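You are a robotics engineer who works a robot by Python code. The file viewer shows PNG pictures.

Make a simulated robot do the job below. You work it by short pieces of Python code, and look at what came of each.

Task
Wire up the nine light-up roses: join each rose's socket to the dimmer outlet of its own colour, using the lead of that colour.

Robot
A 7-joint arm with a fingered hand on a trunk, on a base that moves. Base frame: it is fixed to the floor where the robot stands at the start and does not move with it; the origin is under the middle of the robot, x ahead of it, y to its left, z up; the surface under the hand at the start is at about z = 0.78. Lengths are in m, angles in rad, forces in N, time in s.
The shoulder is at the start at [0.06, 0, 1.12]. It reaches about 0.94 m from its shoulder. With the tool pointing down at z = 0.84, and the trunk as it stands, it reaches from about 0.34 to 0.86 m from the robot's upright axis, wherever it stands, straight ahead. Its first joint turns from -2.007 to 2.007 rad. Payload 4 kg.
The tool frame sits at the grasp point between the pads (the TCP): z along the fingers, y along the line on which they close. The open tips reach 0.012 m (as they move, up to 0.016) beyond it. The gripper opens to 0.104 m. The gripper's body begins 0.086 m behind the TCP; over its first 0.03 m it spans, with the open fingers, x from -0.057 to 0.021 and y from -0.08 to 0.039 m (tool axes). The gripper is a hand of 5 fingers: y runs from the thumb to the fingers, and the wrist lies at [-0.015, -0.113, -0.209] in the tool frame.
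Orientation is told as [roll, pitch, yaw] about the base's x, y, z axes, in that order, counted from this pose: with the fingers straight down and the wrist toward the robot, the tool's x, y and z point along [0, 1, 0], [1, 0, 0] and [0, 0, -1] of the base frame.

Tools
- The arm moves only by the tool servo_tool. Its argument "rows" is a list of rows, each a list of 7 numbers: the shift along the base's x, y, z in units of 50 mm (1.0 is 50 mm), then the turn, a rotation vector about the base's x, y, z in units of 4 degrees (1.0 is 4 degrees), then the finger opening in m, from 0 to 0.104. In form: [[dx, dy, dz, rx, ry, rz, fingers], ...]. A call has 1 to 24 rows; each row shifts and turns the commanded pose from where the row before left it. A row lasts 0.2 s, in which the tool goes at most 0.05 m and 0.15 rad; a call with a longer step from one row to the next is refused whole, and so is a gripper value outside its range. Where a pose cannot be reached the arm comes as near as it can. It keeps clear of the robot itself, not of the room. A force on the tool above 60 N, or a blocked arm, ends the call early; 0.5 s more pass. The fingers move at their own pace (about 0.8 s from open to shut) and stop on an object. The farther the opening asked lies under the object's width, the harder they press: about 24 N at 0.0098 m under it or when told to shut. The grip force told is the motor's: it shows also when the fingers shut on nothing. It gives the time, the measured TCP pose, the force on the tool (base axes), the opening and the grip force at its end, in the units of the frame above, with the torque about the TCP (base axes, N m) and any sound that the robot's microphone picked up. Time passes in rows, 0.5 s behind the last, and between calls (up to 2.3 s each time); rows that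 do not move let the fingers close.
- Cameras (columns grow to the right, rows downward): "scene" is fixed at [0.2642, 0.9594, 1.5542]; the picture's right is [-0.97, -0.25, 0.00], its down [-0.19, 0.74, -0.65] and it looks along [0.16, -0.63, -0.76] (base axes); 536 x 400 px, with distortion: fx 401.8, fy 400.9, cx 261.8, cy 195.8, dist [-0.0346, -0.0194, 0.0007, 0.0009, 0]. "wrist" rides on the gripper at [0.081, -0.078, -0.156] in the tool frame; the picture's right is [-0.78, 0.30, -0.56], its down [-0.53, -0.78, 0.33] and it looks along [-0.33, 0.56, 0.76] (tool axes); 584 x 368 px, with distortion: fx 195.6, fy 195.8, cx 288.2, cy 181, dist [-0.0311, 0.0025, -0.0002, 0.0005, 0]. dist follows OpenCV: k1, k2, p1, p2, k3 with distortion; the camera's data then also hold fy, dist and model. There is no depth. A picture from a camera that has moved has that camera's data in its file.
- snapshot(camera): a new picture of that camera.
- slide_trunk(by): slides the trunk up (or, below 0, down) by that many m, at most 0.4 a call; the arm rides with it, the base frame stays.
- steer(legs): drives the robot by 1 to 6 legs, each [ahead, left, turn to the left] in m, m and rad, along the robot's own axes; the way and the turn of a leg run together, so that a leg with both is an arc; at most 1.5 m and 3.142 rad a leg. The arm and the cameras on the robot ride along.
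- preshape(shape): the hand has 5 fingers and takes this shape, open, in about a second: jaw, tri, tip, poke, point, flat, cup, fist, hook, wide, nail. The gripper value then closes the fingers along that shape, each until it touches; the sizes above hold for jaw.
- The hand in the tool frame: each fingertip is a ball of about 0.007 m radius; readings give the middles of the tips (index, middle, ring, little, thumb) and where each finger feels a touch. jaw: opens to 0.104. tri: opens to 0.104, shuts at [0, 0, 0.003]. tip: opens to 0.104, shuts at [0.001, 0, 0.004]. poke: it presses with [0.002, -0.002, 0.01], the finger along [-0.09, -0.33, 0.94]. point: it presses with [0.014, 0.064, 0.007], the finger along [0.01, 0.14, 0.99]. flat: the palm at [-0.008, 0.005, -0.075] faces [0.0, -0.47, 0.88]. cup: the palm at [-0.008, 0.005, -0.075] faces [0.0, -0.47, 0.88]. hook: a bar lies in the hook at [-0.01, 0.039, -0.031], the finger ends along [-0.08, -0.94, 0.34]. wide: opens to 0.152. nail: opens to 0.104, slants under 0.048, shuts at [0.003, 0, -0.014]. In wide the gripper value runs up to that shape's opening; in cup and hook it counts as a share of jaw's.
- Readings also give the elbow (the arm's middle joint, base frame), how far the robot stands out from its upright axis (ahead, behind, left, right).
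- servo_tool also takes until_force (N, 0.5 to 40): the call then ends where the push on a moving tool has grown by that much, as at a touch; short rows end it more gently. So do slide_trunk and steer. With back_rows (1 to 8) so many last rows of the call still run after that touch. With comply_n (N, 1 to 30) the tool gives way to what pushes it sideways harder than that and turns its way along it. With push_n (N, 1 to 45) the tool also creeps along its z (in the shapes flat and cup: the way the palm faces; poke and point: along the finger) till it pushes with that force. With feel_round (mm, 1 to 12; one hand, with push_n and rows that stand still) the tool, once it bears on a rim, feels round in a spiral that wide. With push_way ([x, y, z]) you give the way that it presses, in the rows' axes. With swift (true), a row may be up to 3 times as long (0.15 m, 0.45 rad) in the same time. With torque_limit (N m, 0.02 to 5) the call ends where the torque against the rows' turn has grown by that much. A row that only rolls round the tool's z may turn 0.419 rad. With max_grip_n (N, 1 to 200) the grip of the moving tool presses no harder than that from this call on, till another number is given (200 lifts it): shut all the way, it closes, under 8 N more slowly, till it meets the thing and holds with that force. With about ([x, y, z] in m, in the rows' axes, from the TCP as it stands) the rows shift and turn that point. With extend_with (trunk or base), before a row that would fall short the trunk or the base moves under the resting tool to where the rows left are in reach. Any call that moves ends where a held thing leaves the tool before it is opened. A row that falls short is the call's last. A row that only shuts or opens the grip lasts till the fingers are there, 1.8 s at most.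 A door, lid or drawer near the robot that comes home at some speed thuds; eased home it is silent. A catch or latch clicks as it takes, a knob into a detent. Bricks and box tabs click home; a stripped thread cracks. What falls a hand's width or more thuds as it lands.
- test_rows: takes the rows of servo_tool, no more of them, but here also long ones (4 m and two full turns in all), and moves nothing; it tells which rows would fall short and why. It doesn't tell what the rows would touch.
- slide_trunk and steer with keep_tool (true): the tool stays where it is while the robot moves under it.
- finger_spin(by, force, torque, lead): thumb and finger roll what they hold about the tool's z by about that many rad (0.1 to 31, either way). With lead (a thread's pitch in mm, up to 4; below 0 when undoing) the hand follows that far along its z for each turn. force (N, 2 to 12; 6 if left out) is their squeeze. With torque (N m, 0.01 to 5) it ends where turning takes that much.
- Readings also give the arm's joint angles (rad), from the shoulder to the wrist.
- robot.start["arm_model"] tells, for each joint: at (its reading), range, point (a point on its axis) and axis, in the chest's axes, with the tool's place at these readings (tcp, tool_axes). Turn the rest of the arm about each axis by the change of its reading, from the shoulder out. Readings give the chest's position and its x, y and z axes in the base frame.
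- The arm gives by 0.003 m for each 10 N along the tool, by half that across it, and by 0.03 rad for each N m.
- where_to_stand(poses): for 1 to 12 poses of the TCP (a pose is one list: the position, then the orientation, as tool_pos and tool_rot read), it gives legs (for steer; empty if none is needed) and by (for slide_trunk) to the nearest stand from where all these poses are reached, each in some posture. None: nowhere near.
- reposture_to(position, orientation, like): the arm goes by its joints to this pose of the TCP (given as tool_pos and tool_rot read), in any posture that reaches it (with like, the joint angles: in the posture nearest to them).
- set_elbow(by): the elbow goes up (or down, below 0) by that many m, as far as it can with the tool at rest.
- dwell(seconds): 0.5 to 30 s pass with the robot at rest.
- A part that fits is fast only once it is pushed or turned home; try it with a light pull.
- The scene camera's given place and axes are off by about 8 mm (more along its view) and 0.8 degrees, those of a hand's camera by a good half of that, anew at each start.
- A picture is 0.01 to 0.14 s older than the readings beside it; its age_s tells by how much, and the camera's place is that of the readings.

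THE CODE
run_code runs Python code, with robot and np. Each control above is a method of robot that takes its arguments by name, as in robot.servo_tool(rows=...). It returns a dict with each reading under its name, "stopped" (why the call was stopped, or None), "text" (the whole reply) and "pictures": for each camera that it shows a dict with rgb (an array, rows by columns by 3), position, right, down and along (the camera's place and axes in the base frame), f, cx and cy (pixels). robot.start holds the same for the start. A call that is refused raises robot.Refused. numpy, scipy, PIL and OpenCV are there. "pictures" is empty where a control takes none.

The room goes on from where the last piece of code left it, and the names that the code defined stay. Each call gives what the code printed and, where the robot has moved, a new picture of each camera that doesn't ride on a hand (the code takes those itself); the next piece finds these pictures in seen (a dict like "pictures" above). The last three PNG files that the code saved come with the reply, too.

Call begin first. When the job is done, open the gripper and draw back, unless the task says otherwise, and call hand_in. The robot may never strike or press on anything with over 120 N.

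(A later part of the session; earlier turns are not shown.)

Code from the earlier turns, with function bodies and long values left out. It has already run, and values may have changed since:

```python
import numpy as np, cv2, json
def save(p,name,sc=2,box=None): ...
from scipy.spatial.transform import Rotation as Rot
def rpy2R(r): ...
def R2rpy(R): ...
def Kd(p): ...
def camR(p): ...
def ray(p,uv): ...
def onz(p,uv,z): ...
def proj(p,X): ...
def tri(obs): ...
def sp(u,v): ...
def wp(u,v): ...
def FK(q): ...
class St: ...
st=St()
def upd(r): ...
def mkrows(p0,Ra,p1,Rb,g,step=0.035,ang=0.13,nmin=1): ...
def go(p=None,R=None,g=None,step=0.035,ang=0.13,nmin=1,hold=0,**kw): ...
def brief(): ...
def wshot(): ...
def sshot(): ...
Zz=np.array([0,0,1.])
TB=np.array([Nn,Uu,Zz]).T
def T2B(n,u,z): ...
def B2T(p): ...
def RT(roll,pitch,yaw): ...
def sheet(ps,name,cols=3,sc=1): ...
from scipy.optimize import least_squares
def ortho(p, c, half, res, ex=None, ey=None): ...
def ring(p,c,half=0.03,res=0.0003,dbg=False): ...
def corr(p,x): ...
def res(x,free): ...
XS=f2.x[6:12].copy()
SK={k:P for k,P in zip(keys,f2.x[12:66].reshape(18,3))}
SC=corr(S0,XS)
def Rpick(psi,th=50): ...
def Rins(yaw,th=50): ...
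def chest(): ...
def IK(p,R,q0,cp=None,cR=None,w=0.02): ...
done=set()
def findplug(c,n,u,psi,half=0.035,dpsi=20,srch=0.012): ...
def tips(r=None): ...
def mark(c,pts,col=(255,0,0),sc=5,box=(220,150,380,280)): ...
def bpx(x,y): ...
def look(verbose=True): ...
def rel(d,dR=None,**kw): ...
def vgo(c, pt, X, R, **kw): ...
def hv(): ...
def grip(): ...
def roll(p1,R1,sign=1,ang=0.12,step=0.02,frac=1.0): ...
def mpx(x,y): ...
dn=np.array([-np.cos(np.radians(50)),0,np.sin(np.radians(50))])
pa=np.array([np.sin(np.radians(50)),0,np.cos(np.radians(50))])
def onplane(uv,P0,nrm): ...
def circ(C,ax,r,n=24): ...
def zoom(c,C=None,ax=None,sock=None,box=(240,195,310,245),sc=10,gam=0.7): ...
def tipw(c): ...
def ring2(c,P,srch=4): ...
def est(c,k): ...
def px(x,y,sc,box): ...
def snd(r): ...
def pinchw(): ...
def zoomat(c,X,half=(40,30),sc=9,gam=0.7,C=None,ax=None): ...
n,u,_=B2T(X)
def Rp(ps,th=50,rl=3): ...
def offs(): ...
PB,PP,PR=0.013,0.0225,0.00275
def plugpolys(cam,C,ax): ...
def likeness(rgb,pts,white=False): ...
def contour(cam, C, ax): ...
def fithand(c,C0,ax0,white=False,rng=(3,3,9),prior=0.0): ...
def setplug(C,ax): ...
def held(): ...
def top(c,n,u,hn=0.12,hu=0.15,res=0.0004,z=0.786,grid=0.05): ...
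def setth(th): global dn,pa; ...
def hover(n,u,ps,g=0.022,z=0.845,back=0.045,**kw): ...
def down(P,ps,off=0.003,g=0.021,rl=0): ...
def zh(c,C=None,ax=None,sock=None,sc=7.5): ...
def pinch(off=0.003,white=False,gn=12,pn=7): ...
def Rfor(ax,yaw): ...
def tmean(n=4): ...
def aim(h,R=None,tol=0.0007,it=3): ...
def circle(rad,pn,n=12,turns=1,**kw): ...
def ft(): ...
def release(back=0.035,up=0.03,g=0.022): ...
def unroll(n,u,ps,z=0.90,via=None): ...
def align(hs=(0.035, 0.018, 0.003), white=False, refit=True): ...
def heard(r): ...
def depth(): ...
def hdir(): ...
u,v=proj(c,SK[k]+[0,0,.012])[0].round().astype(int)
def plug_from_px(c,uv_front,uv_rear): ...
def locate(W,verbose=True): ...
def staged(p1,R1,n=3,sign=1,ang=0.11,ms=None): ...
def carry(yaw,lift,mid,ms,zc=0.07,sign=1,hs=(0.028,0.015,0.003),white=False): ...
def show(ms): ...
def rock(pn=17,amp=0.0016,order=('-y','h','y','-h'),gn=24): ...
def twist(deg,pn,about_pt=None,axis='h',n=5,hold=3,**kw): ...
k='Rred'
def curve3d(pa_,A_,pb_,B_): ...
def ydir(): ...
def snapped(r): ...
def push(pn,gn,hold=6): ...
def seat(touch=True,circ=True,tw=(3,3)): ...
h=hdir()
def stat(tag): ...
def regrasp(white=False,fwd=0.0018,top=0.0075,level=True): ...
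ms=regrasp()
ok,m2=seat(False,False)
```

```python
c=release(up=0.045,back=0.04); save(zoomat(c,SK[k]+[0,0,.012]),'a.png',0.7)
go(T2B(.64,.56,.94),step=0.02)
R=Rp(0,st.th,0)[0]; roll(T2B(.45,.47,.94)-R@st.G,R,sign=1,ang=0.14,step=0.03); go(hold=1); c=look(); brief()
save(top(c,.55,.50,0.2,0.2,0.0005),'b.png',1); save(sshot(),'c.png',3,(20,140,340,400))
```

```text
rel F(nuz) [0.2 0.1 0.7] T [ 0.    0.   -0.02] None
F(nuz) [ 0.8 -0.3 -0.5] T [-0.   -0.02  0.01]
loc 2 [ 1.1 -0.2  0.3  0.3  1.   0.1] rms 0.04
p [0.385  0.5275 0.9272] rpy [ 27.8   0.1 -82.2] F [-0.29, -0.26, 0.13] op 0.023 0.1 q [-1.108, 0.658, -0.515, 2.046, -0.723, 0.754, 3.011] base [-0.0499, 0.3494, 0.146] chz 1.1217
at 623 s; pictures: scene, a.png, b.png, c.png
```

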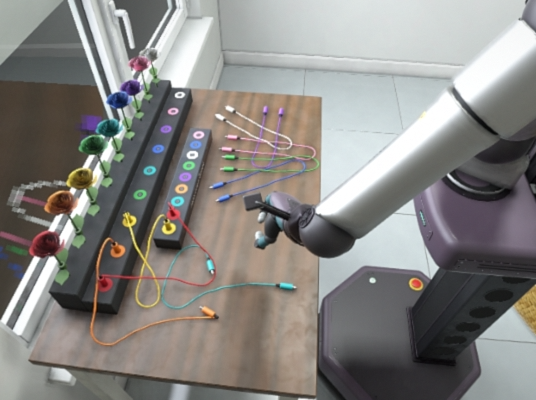

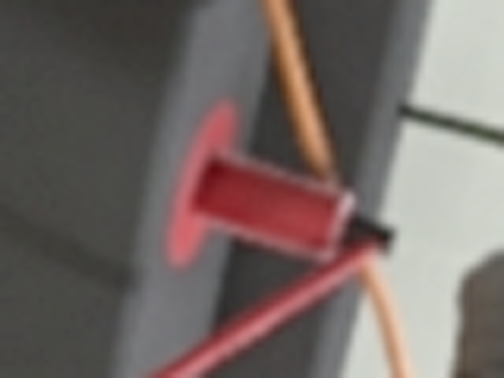

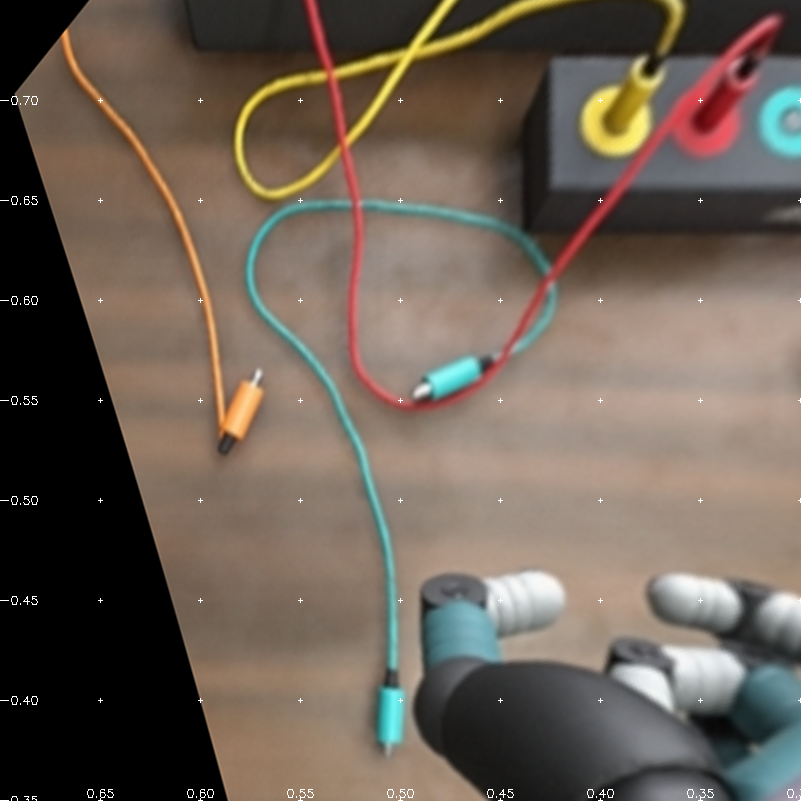

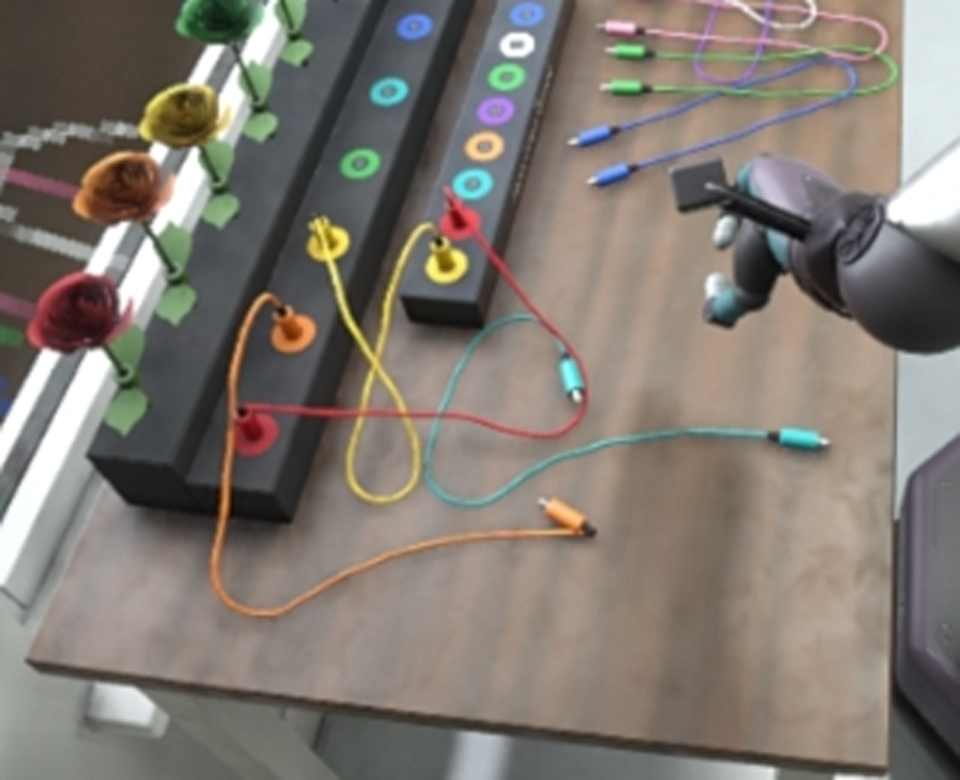

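```python
def flips(q):
    out=[]
    for s in (0,1):
        a=np.array(q,float)
        if s: a[4]+=np.pi; a[5]*=-1; a[6]+=np.pi
        a[4]=(a[4]+np.pi)%(2*np.pi)-np.pi; a[6]=(a[6]+np.pi)%(2*np.pi)-np.pi; out.append(a)
    return out
def allIK(p,R,cp=None,cR=None):
    sols=[]
    for q5,q6,q7 in [(0,.7,0),(1.5,1,2),(-1.5,1,2),(1.5,1,-2),(-1.5,1,-2),(1.5,-1,0),(-1.5,-1,0),(-2,-.7,2),(2,-.7,-2)]:
        q,e,pts=IK(p,R,np.array([-.2,1.1,-.2,1.5,q5,q6,q7]),cp,cR)
        if e<0.01 and not any(np.abs(q[4:]-s[4:]).max()<1.2 for s in sols): sols.append(q)
    return sols
for nm,p,R in [('pick115',T2B(.561,.474,.79),Rp(115,62,0)[0]),('pick180',T2B(.392,.505,.79),Rp(180,62,0)[0]),('Dteal125',SK['Dteal']+[0,0,.03],Rins(125,62)),('Dteal105',SK['Dteal']+[0,0,.03],Rins(105,62)),('Rteal100',SK['Rteal']+[0,0,.03],Rins(100,62))]:
    print(nm,*[q.round(2) for q in allIK(p,R)])
```

```text
pick115 [ 0.68  1.34  0.84  1.66 -0.22  0.14 -0.53] [ 0.71  1.37  0.89  1.66  2.63 -0.16  2.86] [ 0.18  1.08  0.15  1.66 -1.59 -0.56  1.31] [ 0.01  1.07 -0.06  1.66  1.68  0.71 -1.82]
pick180 [ 0.48  1.29  0.76  1.67 -0.13  0.81 -1.32] [ 0.72  1.63  1.17  1.67  2.34 -1.    2.3 ] [-0.28  1.09 -0.25  1.67 -2.1  -1.16  1.03]
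Dteal125 [ 0.32  1.29 -0.14  1.13 -1.81 -1.45 -0.55] [ 0.37  1.28 -0.04  1.13  1.25  1.4   2.61] [ 0.98  1.83  1.46  1.13 -0.52  1.09 -2.87] [ 0.98  1.99  1.72  1.13  2.31 -1.19  0.41]
Dteal105 [ 0.32  1.16 -0.08  1.46 -1.52 -1.17 -0.69] [0.42 1.16 0.07 1.46 1.51 1.08 2.45] [ 1.13  1.84  1.4   1.46 -0.66  0.6  -2.61]
Rteal100 [ 0.29  1.34 -0.28  1.   -1.45 -1.26 -0.36] [ 0.42  1.32 -0.03  1.    1.47  1.14  2.78] [ 0.95  1.78  1.43  1.   -0.43  0.77 -2.77]
at 623 s; pictures: none, as the robot has not moved
```

```python
HP=np.array([[0,0,0.01],[0.1,-0.08,-0.16],[-0.058,0.02,-0.06],[-0.015,-0.113,-0.209],[0,0.05,-0.04],[0,-0.06,-0.03]])
def jpath_check(q0,q1):
    cp,cR=chest(); lo=np.full(3,9.);hi=-lo
    for t in np.linspace(0,1,25):
        p,R,pts=FK(q0+(q1-q0)*t); X=B2T((np.r_[p+HP@R.T,pts[3:]])@cR.T+cp); lo=np.minimum(lo,X.min(0)); hi=np.maximum(hi,X.max(0))
    return lo.round(3),hi.round(3)
def repost(p,R,seed):
    q,e,_=IK(p,R,np.array(seed,float)); q0=np.array(st.r['joint angles']); lo,hi=jpath_check(q0,q); print('repost',q.round(2),round(e,3),lo,hi)
    assert lo[2]>0.90 and hi[0]<0.72
    upd(robot.reposture_to(position=list(map(float,p)),orientation=list(map(float,R2rpy(R))),like=list(map(float,q)))); brief()
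go(T2B(.47,.47,.98))
repost(T2B(.52,.46,.98),Rp(115,62,0)[0],[0.18,0.9,0.15,1.8,-1.59,-0.56,1.31])
P,ps,im=hover(.561,.474,115,z=0.86,back=0.03); brief()
save(top(st.c,.57,.48,0.07,0.08,0.00022),'b.png',1); save(st.c,'w.png',1.5)
```

```text
repost [-0.08  0.54 -0.22  1.9  -1.8  -0.82  1.74] 0.0 [0.128 0.311 0.955] [0.623 0.583 1.422]
p [0.4487 0.5285 0.9806] rpy [27.9 -0.2 33.1] F [0.9, -0.9, 0.3] op 0.023 0.0 q [-0.086, 0.541, -0.236, 1.908, -1.791, -0.824, 1.73] base [-0.0499, 0.3494, 0.146] chz 1.1228
plug [0.56   0.4765 0.786 ] 114.0 2725
p [0.5013 0.5252 0.845 ] rpy [28.1  0.3 33.3] F [0.9, 0.2, 0.5] op 0.023 0.0 q [-0.007, 0.955, -0.168, 1.674, -1.595, -0.801, 1.487] base [-0.0499, 0.3494, 0.146] chz 1.1219
at 629 s; pictures: scene, b.png, w.png
```

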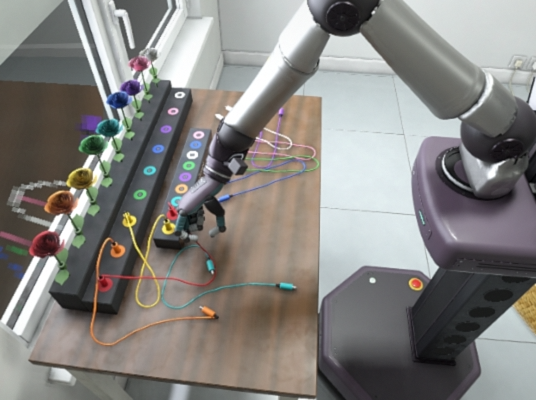

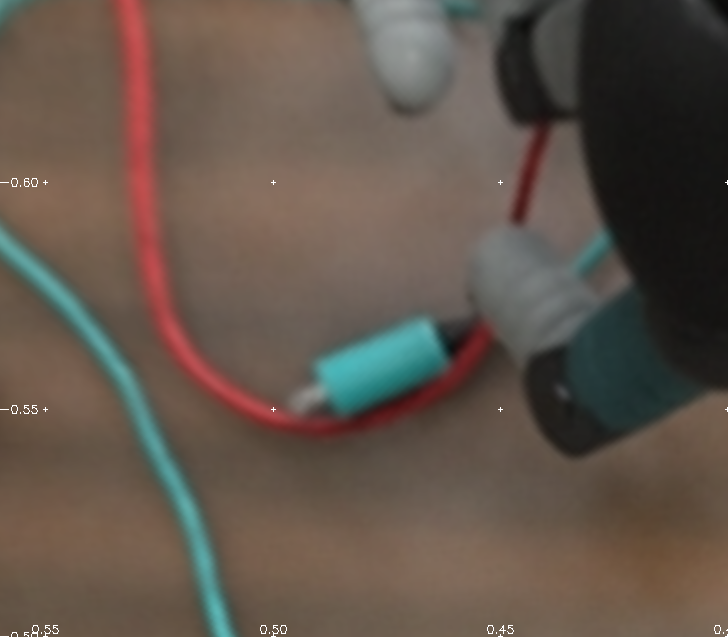

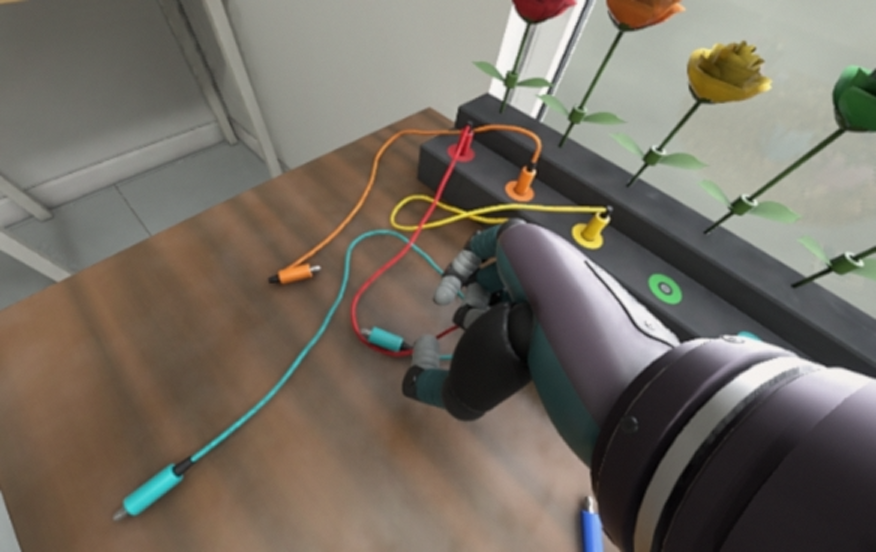

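```python
def shift_plug(P,ps,d,rl=9,zg=0.7897,off=0.003,dps=0,g=0.02,th=None):
    G=st.G; th=th or st.th; R,a=Rp(ps,th,rl); X=P-off*a; X[2]=0.812; vgo(st.c,G,X,R,g=g,step=0.015,hold=1); c=look(False)
    X[2]=0.797; vgo(c,G,X,R,step=0.008,hold=1); c=look(False)
    X[2]=zg-0.001; vgo(c,G,X,R,step=0.001,until_force=1.6); c=look(False); print('down',B2T(c['TP']+c['TR']@G-P)*1000,st.r.get('touch')); m=[zh(c)]
    go(g=0,nmin=4,max_grip_n=4); grip(); rel([0,0,0.006],step=0.002); grip(); m.append(zh(wshot()))
    if not held(): print('not held'); return m
    c=look(False); X=c['TP']+c['TR']@G+TB@np.array([d[0],d[1],0]); vgo(c,G,X,Rp(ps+dps,th,rl)[0],step=0.005,ang=0.07); grip(); m.append(zh(wshot()))
    rel([0,0,-0.009],step=0.0015,until_force=1.5); go(g=g,nmin=2); rel([0,0,0.04],step=0.012); return m
ms=shift_plug(P,ps,(0.03,0.004))
P,ps,im=hover(.59,.480,114,z=0.86,back=0.035)
sheet(ms,'a.png',3,0.7); save(top(st.c,.58,.48,0.07,0.08,0.00025),'b.png',1)
```

```text
STOPPED: stopped in row 9: the force on the tool changed by as much as was asked; the commanded pose now lies on the row's line, as far along as the tool got
down [ 1.1088 -2.1155  5.1863] [[-0.0023, 0.0201, -0.0082], None, None, None, None]
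op 0.0062 ff 4.1 tips [0.0033, 0.0092, -0.0131] [0.0021, -0.0132, -0.0146] touch [[0.0022, 0.0037, -0.0128], None, None, None, [0.0023, -0.0079, -0.0124]] F [0.05, -0.2, 0.53] t 635.7
op 0.006 ff 3.9 tips [0.0033, 0.0092, -0.0131] [0.0021, -0.0132, -0.0146] touch [[0.0018, 0.0038, -0.012], None, None, None, [0.0031, -0.0082, -0.0115]] F [0.2, 0.1, -0.2] t 636.9
op 0.006 ff 3.8 tips [0.0033, 0.0092, -0.0131] [0.0021, -0.0132, -0.0146] touch [[0.0017, 0.0036, -0.0109], None, None, [-0.0523, 0.0245, -0.074], [0.0026, -0.0075, -0.0124]] F [-6.2, -1.1, 5.3] t 638.7
STOPPED: stopped in row 3: the force on the tool changed by as much as was asked; the commanded pose now lies on the row's line, as far along as the tool got
plug [0.586  0.4837 0.786 ] 111.0 2804
at 644 s; pictures: scene, a.png, b.png
```

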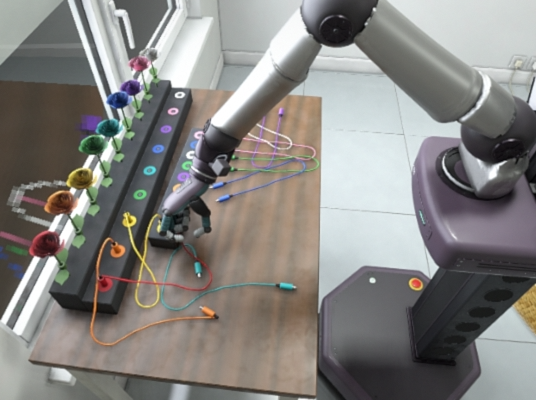

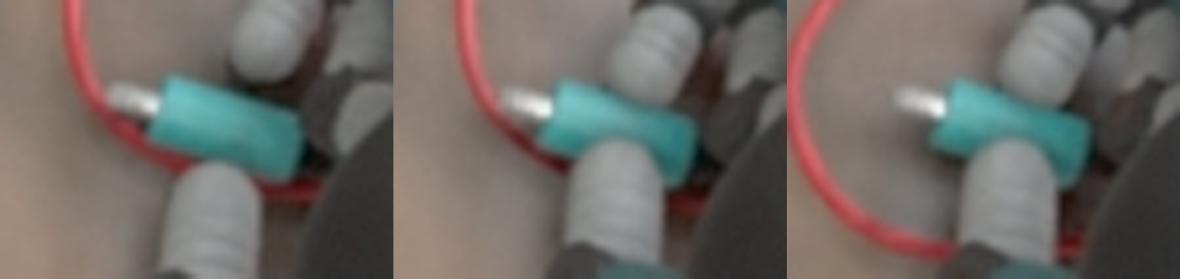

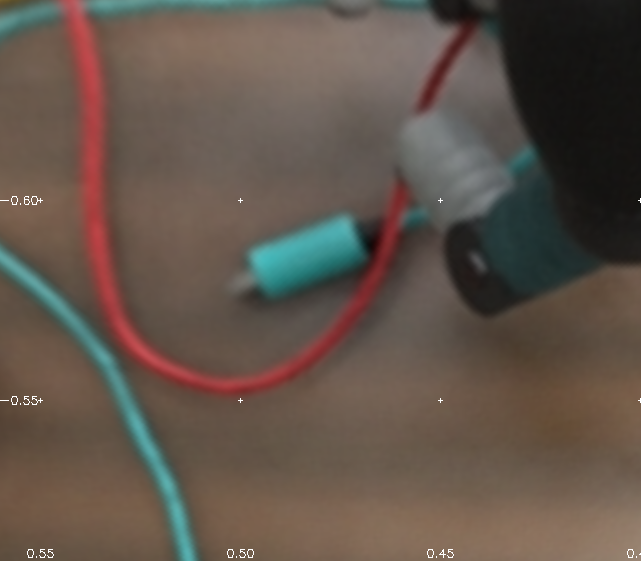

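```python
c=st.c; print([(o[0],r_.round(2)) for o,r_ in zip(c['ob'],c.get('res',[]))])
ms=shift_plug(P,104,(0.008,0.016),dps=-16,zg=0.790)
P,ps,im=hover(.594,.50,92,z=0.86,back=0.04)
sheet(ms,'a.png',3,0.7); save(top(st.c,.59,.49,0.07,0.08,0.00025),'b.png',1)
s_=corr(sshot(),XS); print([(kk,ring2(s_,SK[kk])['d'].round(2)) for kk in ('Dteal','Dpink','Dgreen','Rgreen','Rwhite') if ring2(s_,SK[kk])])
```

```text
[]
STOPPED: stopped in row 8: the force on the tool changed by as much as was asked; the commanded pose now lies on the row's line, as far along as the tool got
down [ 1.5913 -4.2841  5.0866] None
op 0.0059 ff 2.9 tips [0.0035, 0.009, -0.0135] [0.0028, -0.013, -0.0153] touch [[0.0007, 0.0036, -0.0091], None, None, None, [0.0031, -0.0073, -0.0094]] F [-0.06, -0.33, 0.37] t 650.5
op 0.0056 ff 2.7 tips [0.0035, 0.009, -0.0135] [0.0028, -0.013, -0.0153] touch [[0.0018, 0.0043, -0.0091], None, None, None, [0.0027, -0.0077, -0.0098]] F [-0.6, -0.3, -0.5] t 652.0
op 0.0056 ff 2.8 tips [0.0035, 0.009, -0.0135] [0.0028, -0.013, -0.0153] touch [[0.001, 0.0035, -0.0096], None, None, None, [0.0032, -0.0078, -0.0102]] F [0.0, 0.1, -0.4] t 653.6
STOPPED: stopped in row 7: the force on the tool changed by as much as was asked; the commanded pose now lies on the row's line, as far along as the tool got
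plug [0.5927 0.4987 0.786 ] 97.0 2946
[('Dteal', array([-3.56, -0.32])), ('Dpink', array([1.  , 0.07])), ('Dgreen', array([-0.97, -0.04])), ('Rgreen', array([-0.29, -0.03])), ('Rwhite', array([-0.  , -0.01]))]
at 659 s; pictures: scene, a.png, b.png
```

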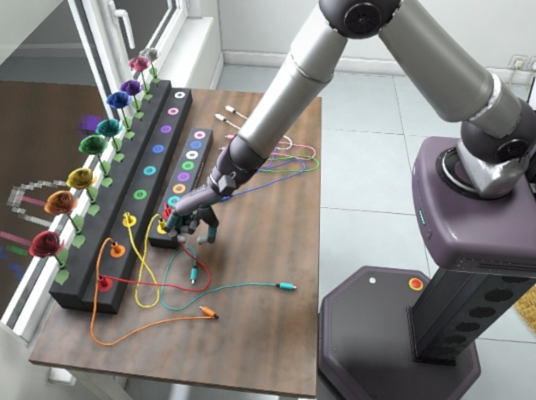

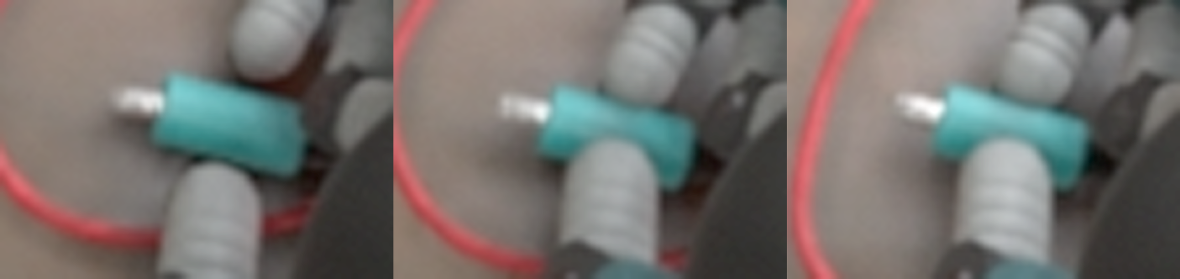

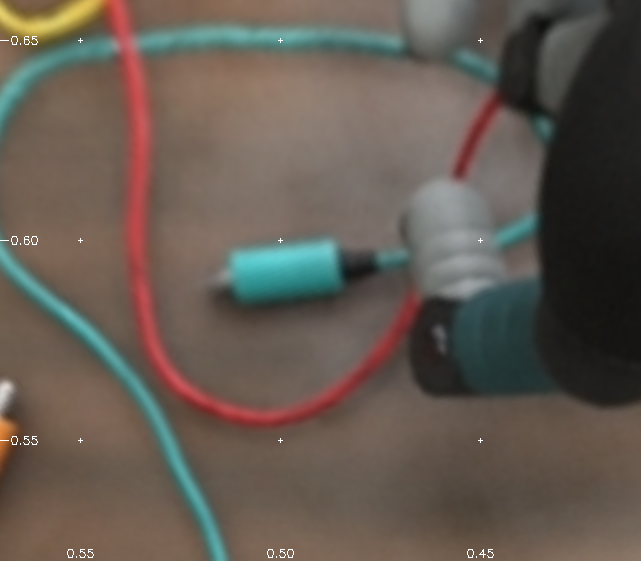

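```python
SK0={kk:v.copy() for kk,v in SK.items()}
REF={}
for kk in SK0:
    r_=ring2(SC,SK0[kk],3); REF[kk]=onz(SC,[r_['uv']],SK0[kk][2])[0]-SK0[kk]
print({kk:(B2T(v)*1000).round(1)[:2].tolist() for kk,v in REF.items()})
BOX={'D':np.zeros(3),'R':np.zeros(3)}
def boxpos(b,x,kk):
    c0=np.mean([v for q,v in SK0.items() if q[0]==b],0); return c0+Rot.from_rotvec([0,0,x[2]]).as_matrix()@(SK0[kk]-c0)+[x[0],x[1],0]
def update_boxes(s=None,srch=5):
    s_=corr(s or sshot(),XS)
    for b in 'DR':
        ob=[]
        for kk in SK:
            if kk[0]!=b or kk in done: continue
            r_=ring2(s_,SK[kk]+REF[kk],srch)
            if r_ and r_['sc']>0.85 and r_['rms']<0.12 and r_['con']>50: ob.append((kk,onz(s_,[r_['uv']],SK0[kk][2])[0]-REF[kk]))
        if not ob: print(b,'no rings'); continue
        x0=BOX[b].copy()
        f=least_squares(lambda x:np.r_[np.array([(boxpos(b,x,kk)-P)[:2] for kk,P in ob]).ravel()/0.0003,(x-x0)/[.01,.01,.02]],x0,loss='soft_l1')
        BOX[b]=f.x
        for kk in SK:
            if kk[0]==b: SK[kk]=boxpos(b,f.x,kk)
        print(b,len(ob),'shift mm',(B2T([f.x[0],f.x[1],0])*1000).round(1)[:2],'turn',np.degrees(f.x[2]).round(2),'rms',round(np.sqrt(np.mean(f.fun[:-3]**2))*.3,2))
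update_boxes(); update_boxes(); print(B2T(SK['Dyellow']),B2T(SK['Dteal']),B2T(SK['Dpink']))
```

```text
{'Rred': [0.4, -0.1], 'Rorange': [0.3, -0.0], 'Ryellow': [0.4, 0.0], 'Rgreen': [0.8, -0.0], 'Rteal': [0.5, -0.0], 'Rblue': [0.6, 0.0], 'Rpurple': [0.7, 0.1], 'Rpink': [0.5, 0.1], 'Rwhite': [0.1, 0.0], 'Dyellow': [0.0, -0.1], 'Dred': [-0.0, 0.0], 'Dteal': [0.2, 0.1], 'Dorange': [-0.0, 0.0], 'Dpurple': [0.1, -0.1], 'Dgreen': [0.2, 0.1], 'Dwhite': [-0.1, 0.2], 'Dblue': [0.0, 0.2], 'Dpink': [0.1, -0.1]}
D 6 shift mm [ 4.4 -0. ] turn -2.54 rms 0.14
R 6 shift mm [-0. -0.] turn -0.01 rms 0.04
D 5 shift mm [4.3 0. ] turn -2.56 rms 0.09
R 6 shift mm [-0.1 -0. ] turn 0.01 rms 0.04
[0.6773 0.4074 0.8181] [0.6736 0.3274 0.8182] [0.6628 0.0884 0.8189]
at 659 s; pictures: none, as the robot has not moved
```

```python
k='Dteal'
def firm(ms,white=False,gn=24,dep=0.0025):
    go(nmin=6,max_grip_n=gn); grip(); c=look(False)
    C0=st.C+(dep-(st.C-st.G)@dn)*dn; C,ax=fithand(c,C0,st.ax,white,rng=(2,2,6)); C=C+[0,-0.0004,0]; setplug(C,ax); ms.append(zh(c,C,ax)); print(offs())
def path_ok(legs,sign=1):
    rows=[]; p,R=st.p,st.R
    for p1,R1 in legs:
        rv=Rot.from_matrix(R1@R.T).as_rotvec(); an=np.linalg.norm(rv)
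        if an>2.2 and sign*(rv@R[:,2])<0: rv=rv/an*(an-2*np.pi)
        n=int(max(1,np.ceil(np.linalg.norm(rv)/0.25),np.ceil(np.linalg.norm(p1-p)/0.08))); rows+=[list(map(float,np.r_[(p1-p)/n/0.05,rv/n/np.radians(4),st.g]))]*n; p,R=p1,R1
    t=robot.test_rows(rows=rows[:24])['text'].split('\n')[0]; print(len(rows),t[:230]); return t.startswith('every')
down(P,ps,off=0.0055); ms=pinch(0.0055); firm(ms)
R=Rfor(st.ax,120); print(np.degrees(np.linalg.norm(Rot.from_matrix(R@st.R.T).as_rotvec())))
path_ok([(T2B(.58,.49,.86),st.R),(T2B(.60,.38,.90),R),(SK[k]+[0,0,.05]-R@st.tip,R),(SK[k]-[0,0,.012]-R@st.tip,R)])
sheet(ms,'a.png',3,0.8)
```

```text
STOPPED: stopped in row 12: the force on the tool changed by as much as was asked; the commanded pose now lies on the row's line, as far along as the tool got
down [ 0.4579 -4.6758  3.3522] [None, None, None, None, [-0.0021, -0.0205, -0.0073]]
op 0.006 ff 12.2 tips [0.0059, 0.0093, -0.0141] [0.0029, -0.013, -0.0156] touch [[0.006, 0.0036, -0.0118], None, None, None, [0.0039, -0.0104, -0.0106]] F [-0.66, -1.75, 6.01] t 668.7
z 0.7872
fit [ 1.77 -1.18 -5.37] 0.72 C [  8.9  -2.2 -10. ] ax [ 0.879 -0.094  0.467]
op 0.0048 ff 5.5 tips [0.0038, 0.0088, -0.0133] [0.0019, -0.013, -0.0156] touch [[0.0027, 0.0036, -0.0117], None, None, None, [0.0034, -0.0086, -0.0132]] F [-0.2, 0.0, 0.0] t 670.1
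[1.9 1.4]
fit [-0.7  -1.24  0.12] 0.64 C [  8.1  -3.3 -10.4] ax [ 0.879 -0.091  0.468]
op 0.0038 ff 11.0 tips [0.0042, 0.0076, -0.0124] [0.0019, -0.013, -0.0156] touch [[0.0031, 0.0041, -0.0118], None, None, None, [0.0029, -0.0077, -0.0126]] F [-0.2, -0.03, -0.04] t 671.4
fit [-0.05  0.2   2.05] 0.67 C [ 7.5 -3.1 -9.3] ax [ 0.882 -0.056  0.469]
[1.  2.2]
131.92245557376935
20 every row is in reach
at 671 s; pictures: scene, a.png
```

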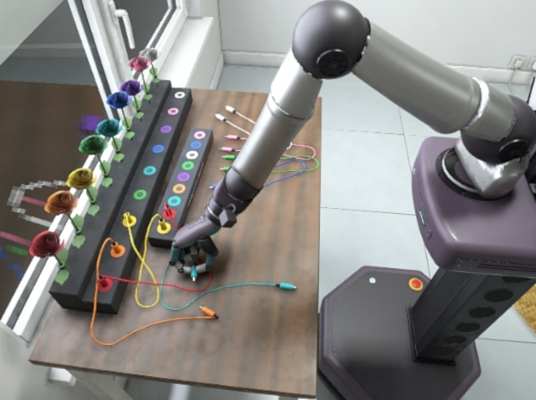

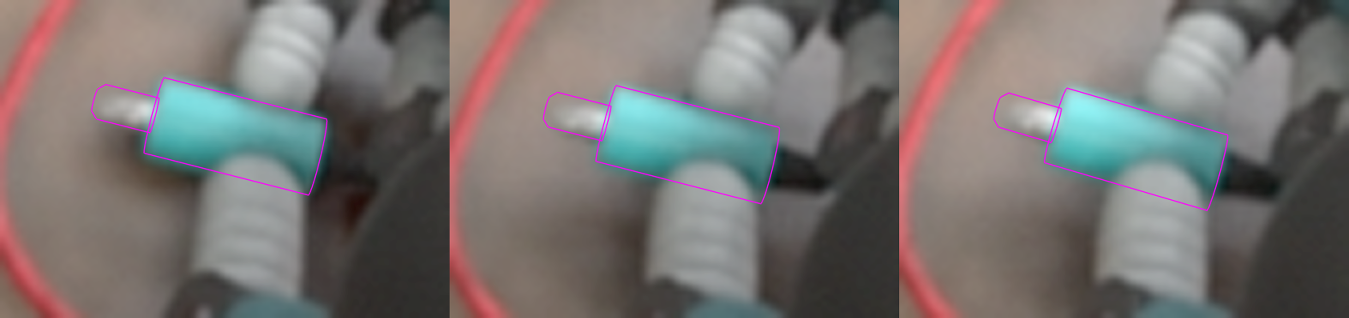

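```python
go(T2B(.58,.49,.86),step=0.01); print(ft()); s1=sshot()
ok=staged(T2B(.60,.38,.90),R); s2=sshot(); print(ft()); brief()
sheet([s['rgb'][170:340,110:300] for s in (s1,s2)],'c.png',2,4)
save(zh(wshot(),st.C,st.ax),'a.png',1); save(wshot(),'w.png',1.5)
```

```text
F(nuz) [ 1.  -0.1  0. ] T [-0.01  0.01  0.  ]
0.0038 11.2 [0.5 2.8] | 0.0038 10.4 [1.4 3. ] | 0.0038 10.5 [0.6 2.8] | 
F(nuz) [-0.4 -0.6  0. ] T [-0.03 -0.02 -0.02]
p [0.5394 0.4592 0.9006] rpy [-62.1  -3.2 128.5] F [-0.3, -0.6, 0.0] op 0.0038 10.5 q [0.878, 1.197, 0.74, 1.595, 0.719, 0.86, 2.765] base [-0.0499, 0.3494, 0.146] chz 1.1226
at 685 s; pictures: scene, c.png, a.png, w.png
```

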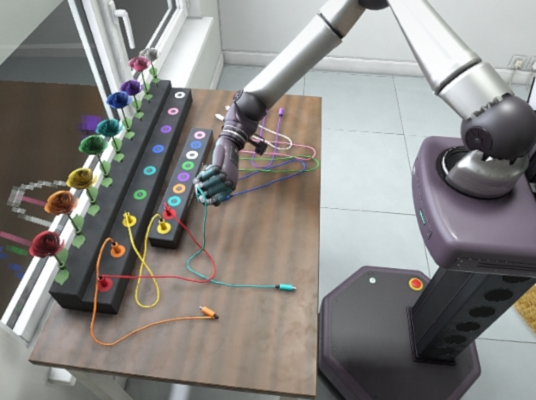

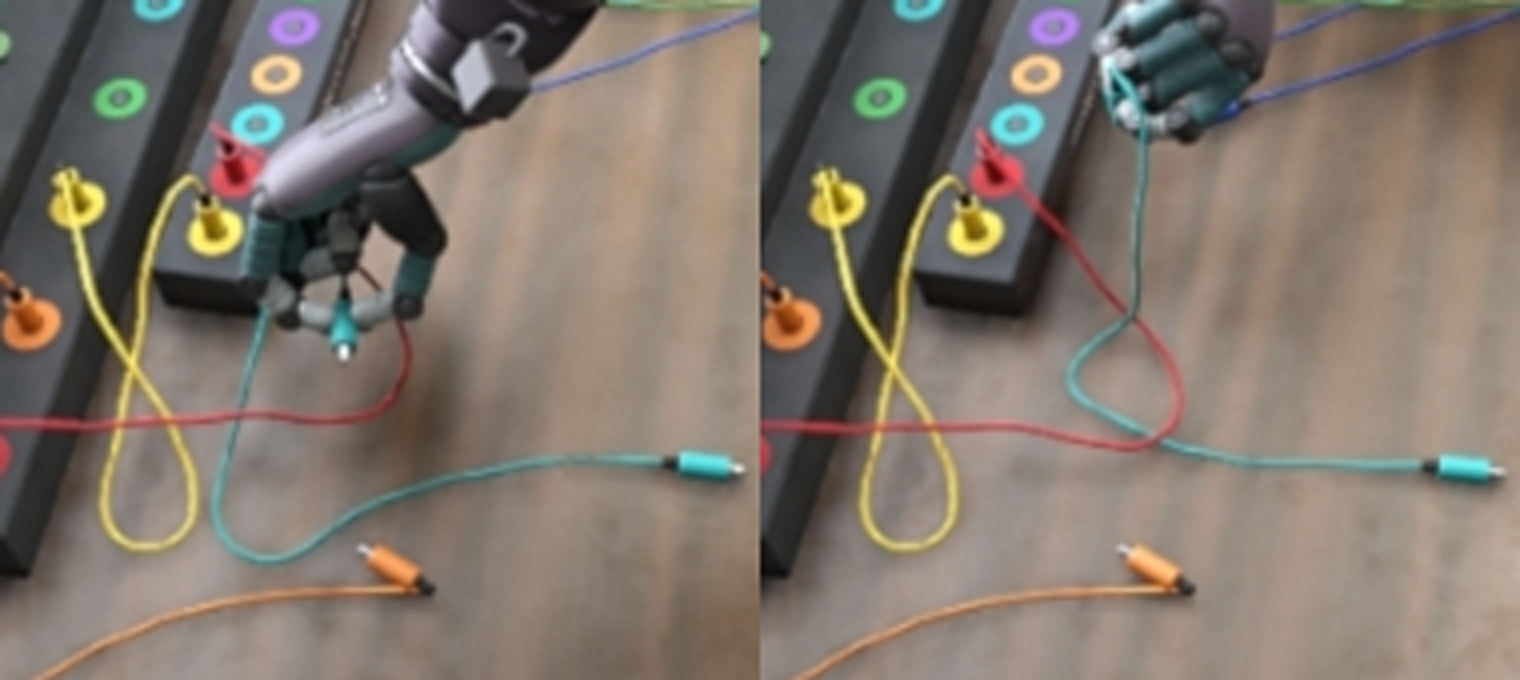

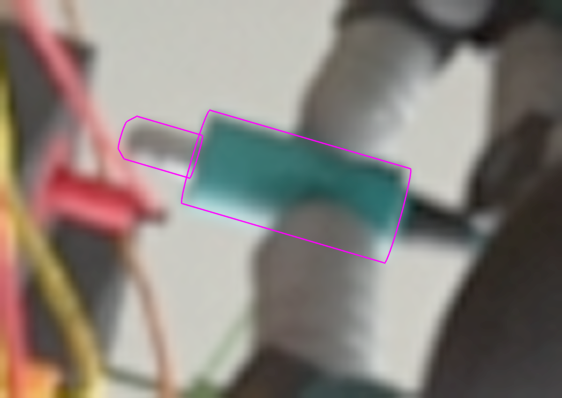

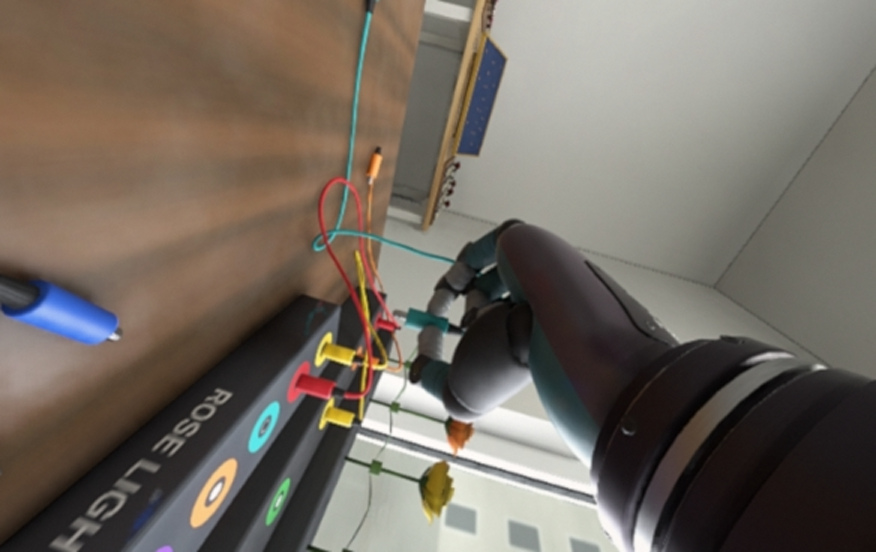

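```python
if path_ok([(SK[k]+[0,0,.06]-R@st.tip,R),(SK[k]-[0,0,.013]-R@st.tip,R)]):
    go(SK[k]+[0,0,0.06]-R@st.tip,R,step=0.015); go(SK[k]+[0,0,0.042]-R@st.tip,R,step=0.012,hold=1); brief()
    c=align((0.028,0.015,0.003)); print(ft(),'cam',B2T(c['position'])); grip()
    save(zh(c,st.C,st.ax,k,sc=10),'b.png',1)
```

```text
3 every row is in reach
p [0.6269 0.4306 0.8859] rpy [-62.1  -3.2 128.1] F [0.0, 0.8, -0.2] op 0.0038 10.4 q [0.742, 1.325, 0.67, 1.192, 0.658, 1.044, 2.915] base [-0.0499, 0.3494, 0.146] chz 1.1223
est [-0.2  0.4 42.3] filt [-0.2  0.4 42.3] rings 4 ax [ 0. -0.]
est [ 0.6  0.2 28. ] filt [ 0.4  0.  28. ] rings 4 ax [ 0. -0.]
est [ 0.2  0.4 15.1] filt [ 0.   0.1 15. ] rings 3 ax [-0.  0.]
est [1.2 0.4 2.7] filt [ 0.6 -0.2  2.8] rings 2 ax [0.  0.1]
F(nuz) [-0.1 -1.4 -0.2] T [-0.04  0.03 -0.02] cam [0.5663 0.1787 0.8434]
op 0.0038 ff 11.0 tips [0.0042, 0.0076, -0.0124] [0.0019, -0.013, -0.0156] touch [[0.0032, 0.0037, -0.0126], None, None, None, [0.0033, -0.0077, -0.012]] F [0.1, -1.4, -0.2] t 693.7
at 694 s; pictures: scene, b.png
```

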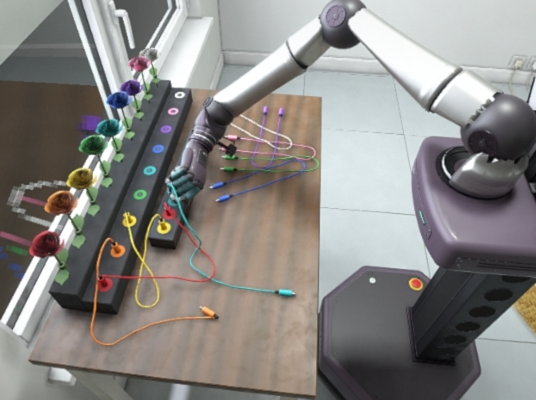

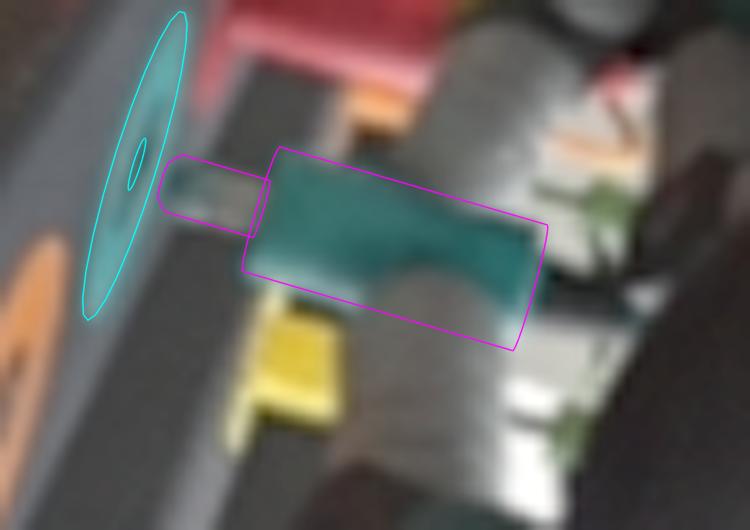

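```python
def seat(touch=True,tw=(3,3),mild=False):
    ms=[]
    if touch:
        r=rel([0,0,-0.010],step=0.001,until_force=2.5); go(nmin=4); stat('touch'); ms.append(zh(wshot()))
    ok=False
    seq=[lambda:push(4,22,5),lambda:push(8,22),lambda:push(13,22),lambda:twist(tw[0],15),lambda:push(17,24),lambda:twist(tw[1],17)]
    for i,f in enumerate(seq):
        if not held(): print('LOST'); break
        if f(): ok=True; break
        if i==1: ms.append(zh(wshot()))
    if ok: push(16,24)
    stat('end'); ms.append(zh(wshot())); return ok,ms
def finish(ok,ms,**kw):
    print('SNAP' if ok else 'no snap')
    if ok: c=release(**kw); ms.append(cv2.resize(zoomat(c,SK[k]+[0,0,.012]),ms[0].shape[1::-1]))
    sheet(ms,'a.png',4,0.75)
rel(0.0007*ydir(),hold=1)
ok,ms=seat(); finish(ok,ms,up=0.04)
```

```text
STOPPED: stopped in row 10: the force on the tool changed by as much as was asked; the commanded pose now lies on the row's line, as far along as the tool got
touch d -1.1 Fh -0.4 Fy -0.4 Fz 0.8 [1.2 1.7] eh -1.5 0.0029 10.7 []
4 -4.7 F(nuz) [ 1.3 -1.1  2.5] T [-0.07  0.01 -0.01] 0.0029 22.3 []
8 -4.5 F(nuz) [ 0.6 -0.7  7.2] T [-0.04  0.05 -0.02] 0.0029 21.6 []
13 -5.9 F(nuz) [ 0.1  0.3 12.4] T [-0.06  0.11 -0.03] 0.0032 22.1 []
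twist 3 -5.9 F(nuz) [ 1.6 -0.8 14.4] T [-0.12  0.12  0.01] 0.0033 [] camz 0.831
17 -6.3 F(nuz) [-0.5 -0.6 16.3] T [-0.16  0.1   0.04] 0.0035 24.4 []
twist 3 -6.8 F(nuz) [ 1.6 -1.2 16.4] T [-0.14  0.1   0.03] 0.0035 [] camz 0.826
end d -6.8 Fh -0.7 Fy -1.8 Fz 16.4 [2.5 1.6] eh -1.7 0.0035 24.0 []
no snap
at 712 s; pictures: scene, a.png
```

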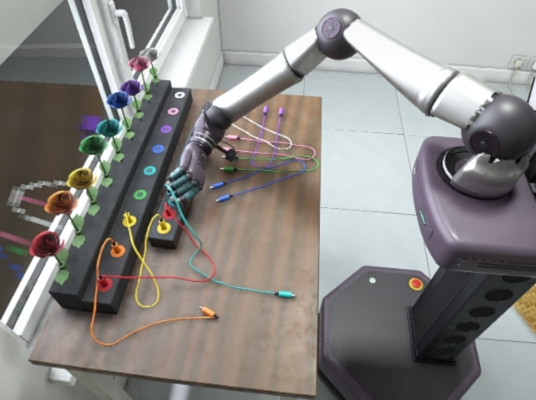

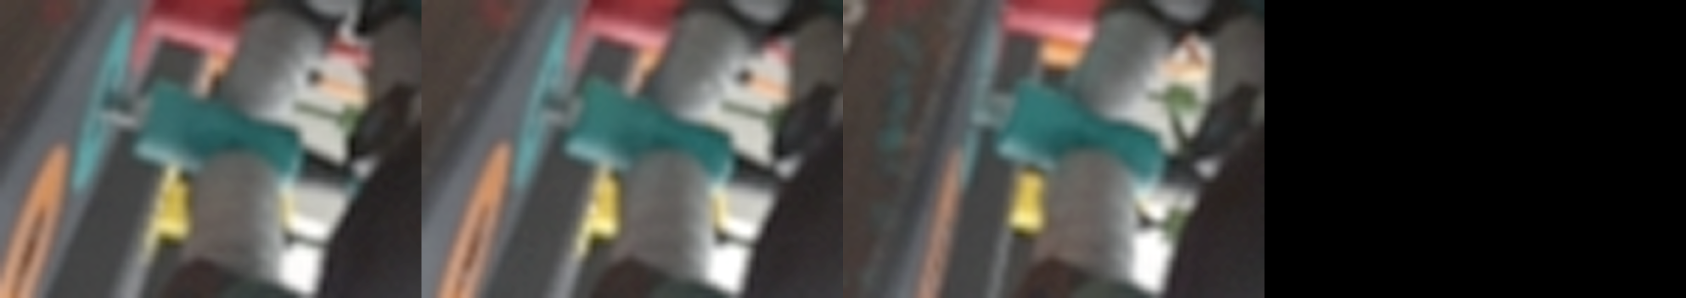

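```python
def mouth(): return st.tip-0.004*st.ax
ms=[]
ok=twist(-6,16,mouth(),n=8); ms.append(zh(wshot())); stat('a')
if not ok: ok=twist(4,16,mouth(),axis='y',n=8); ms.append(zh(wshot())); stat('b')
if not ok: ok=twist(-8,16,mouth(),axis='y',n=14); ms.append(zh(wshot())); stat('c')
if ok: push(16,24)
finish(ok,ms,up=0.04)
```

```text
twist -6 -6.6 F(nuz) [ 1.8 -1.9 15.9] T [-0.15  0.13 -0.03] 0.0037 [] camz 0.833
a d -6.6 Fh -0.6 Fy -2.5 Fz 15.9 [1.2 1.7] eh -2.5 0.0037 24.5 []
twist 4 -10.6 F(nuz) [ 1.9 -2.4 11.1] T [-0.12  0.03  0.04] 0.0035 ['heard: snap'] camz 0.818
b d -10.6 Fh -0.4 Fy -3.1 Fz 11.1 [2.  2.7] eh -2.1 0.0035 24.1 ['heard: snap']
16 -10.6 F(nuz) [-1.1 -1.1 15.5] T [-0.1   0.08  0.01] 0.0036 24.0 []
SNAP
rel F(nuz) [-0.1 -0.3  1. ] T [-0.   -0.03  0.01] None
F(nuz) [-0.7  0.9  0.9] T [-0.01  0.02  0.  ]
at 725 s; pictures: scene, a.png
```

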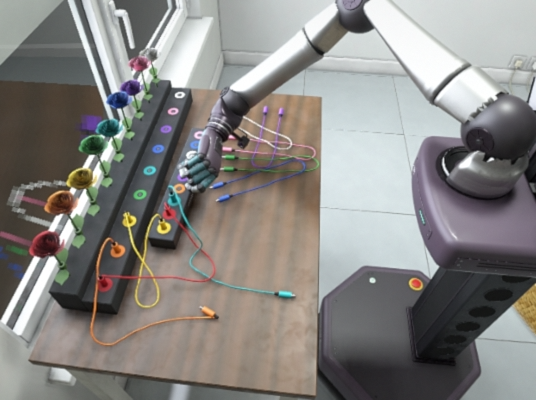

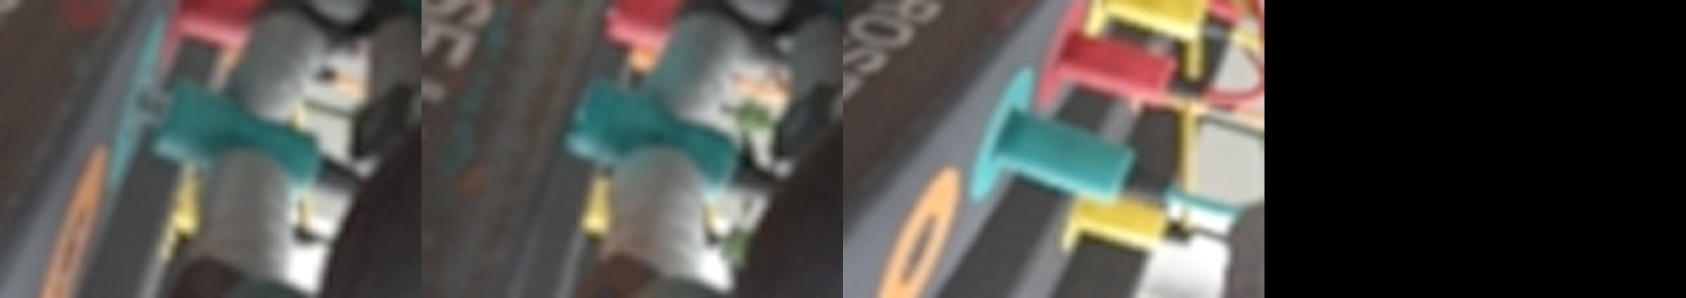

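```python
go(T2B(.56,.32,.95),step=0.02); go(T2B(.47,.42,.99))
update_boxes()
s_=corr(sshot(),XS); P,ps,sc,im=findplug(s_,.392,.52,175); print(B2T(P),ps,sc)
repost(T2B(.44,.50,.99),Rp(ps,62,0)[0],[-0.28,0.8,-0.25,1.9,-2.1,-1.16,1.03])
n,u,_=B2T(P); P,ps,im=hover(n,u,ps); brief()
save(im,'b.png',1.2); save(st.c,'w.png',1.2)
```

```text
D 4 shift mm [ 4.4 -0. ] turn -2.58 rms 0.1
R 6 shift mm [-0.1 -0. ] turn -0.0 rms 0.04
[0.3937 0.5232 0.786 ] 180.0 2681.4023
repost [-0.37  0.74 -0.43  1.57 -2.23 -1.51  1.35] 0.0 [0.167 0.096 0.83 ] [0.688 0.562 1.382]
Traceback (most recent call last):
  File "code99", line 5, in <module>
    repost(T2B(.44,.50,.99),Rp(ps,62,0)[0],[-0.28,0.8,-0.25,1.9,-2.1,-1.16,1.03])
    ~~~~~~^^^^^^^^^^^^^^^^^^^^^^^^^^^^^^^^^^^^^^^^^^^^^^^^^^^^^^^^^^^^^^^^^^^^^^^
  File "code90", line 10, in repost
    assert lo[2]>0.90 and hi[0]<0.72
           ^^^^^^^^^^^^^^^^^^^^^^^^^
AssertionError
at 728 s; pictures: scene
```

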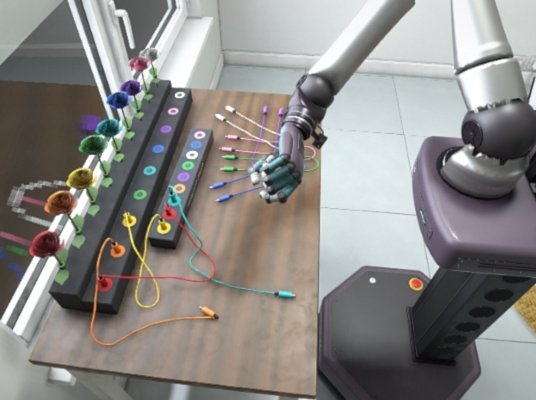

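```python
go(T2B(.47,.42,1.10)); brief()
repost(T2B(.46,.50,1.08),Rp(180,62,0)[0],[-0.28,0.8,-0.25,1.9,-2.1,-1.16,1.03])
P,ps,im=hover(.3937,.5232,180); brief()
save(im,'b.png',1.2); save(st.c,'w.png',1.2)
```

```text
p [0.4068 0.4842 1.1027] rpy [-66.1  -2.8 128.2] F [0.6, 0.5, 0.0] op 0.0225 0.1 q [1.337, 0.571, 1.143, 2.124, 1.002, 0.953, 2.805] base [-0.0499, 0.3494, 0.146] chz 1.1224
repost [-0.31  0.63 -0.35  1.42 -2.31 -1.65  1.54] 0.0 [0.104 0.139 0.97 ] [0.733 0.567 1.417]
Traceback (most recent call last):
  File "code100", line 3, in <module>
    repost(T2B(.46,.50,1.08),Rp(180,62,0)[0],[-0.28,0.8,-0.25,1.9,-2.1,-1.16,1.03])
    ~~~~~~^^^^^^^^^^^^^^^^^^^^^^^^^^^^^^^^^^^^^^^^^^^^^^^^^^^^^^^^^^^^^^^^^^^^^^^^^
  File "code90", line 10, in repost
    assert lo[2]>0.90 and hi[0]<0.72
           ^^^^^^^^^^^^^^^^^^^^^^^^^
AssertionError
at 729 s; pictures: scene
```

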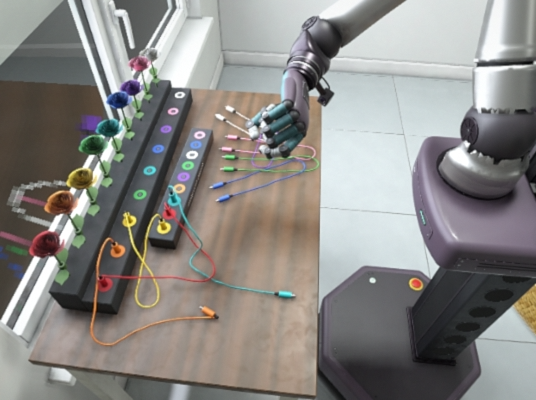

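```python
go(T2B(.43,.42,1.09))
repost(T2B(.41,.50,1.06),Rp(180,62,0)[0],[-0.28,0.8,-0.25,1.9,-2.1,-1.16,1.03])
P,ps,im=hover(.3937,.5232,180); brief()
save(im,'b.png',1.2); save(st.c,'w.png',1.2)
```

```text
repost [-0.39  0.54 -0.42  1.64 -2.3  -1.57  1.45] 0.0 [0.08  0.143 0.944] [0.681 0.565 1.424]
p [0.3349 0.5539 1.0599] rpy [28.2  0.1 98.3] F [0.3, 0.1, -0.3] op 0.0225 0.1 q [-0.377, 0.532, -0.405, 1.648, -2.311, -1.569, 1.457] base [-0.0499, 0.3494, 0.146] chz 1.1225
plug [0.3917 0.5229 0.786 ] 179.0 2930
p [0.3533 0.581  0.8289] rpy [27.8  0.1 98. ] F [-0.2, -0.6, 0.1] op 0.0225 0.1 q [-0.332, 1.051, -0.298, 1.557, -2.11, -1.262, 1.166] base [-0.0499, 0.3494, 0.146] chz 1.1225
at 739 s; pictures: scene, b.png, w.png
```

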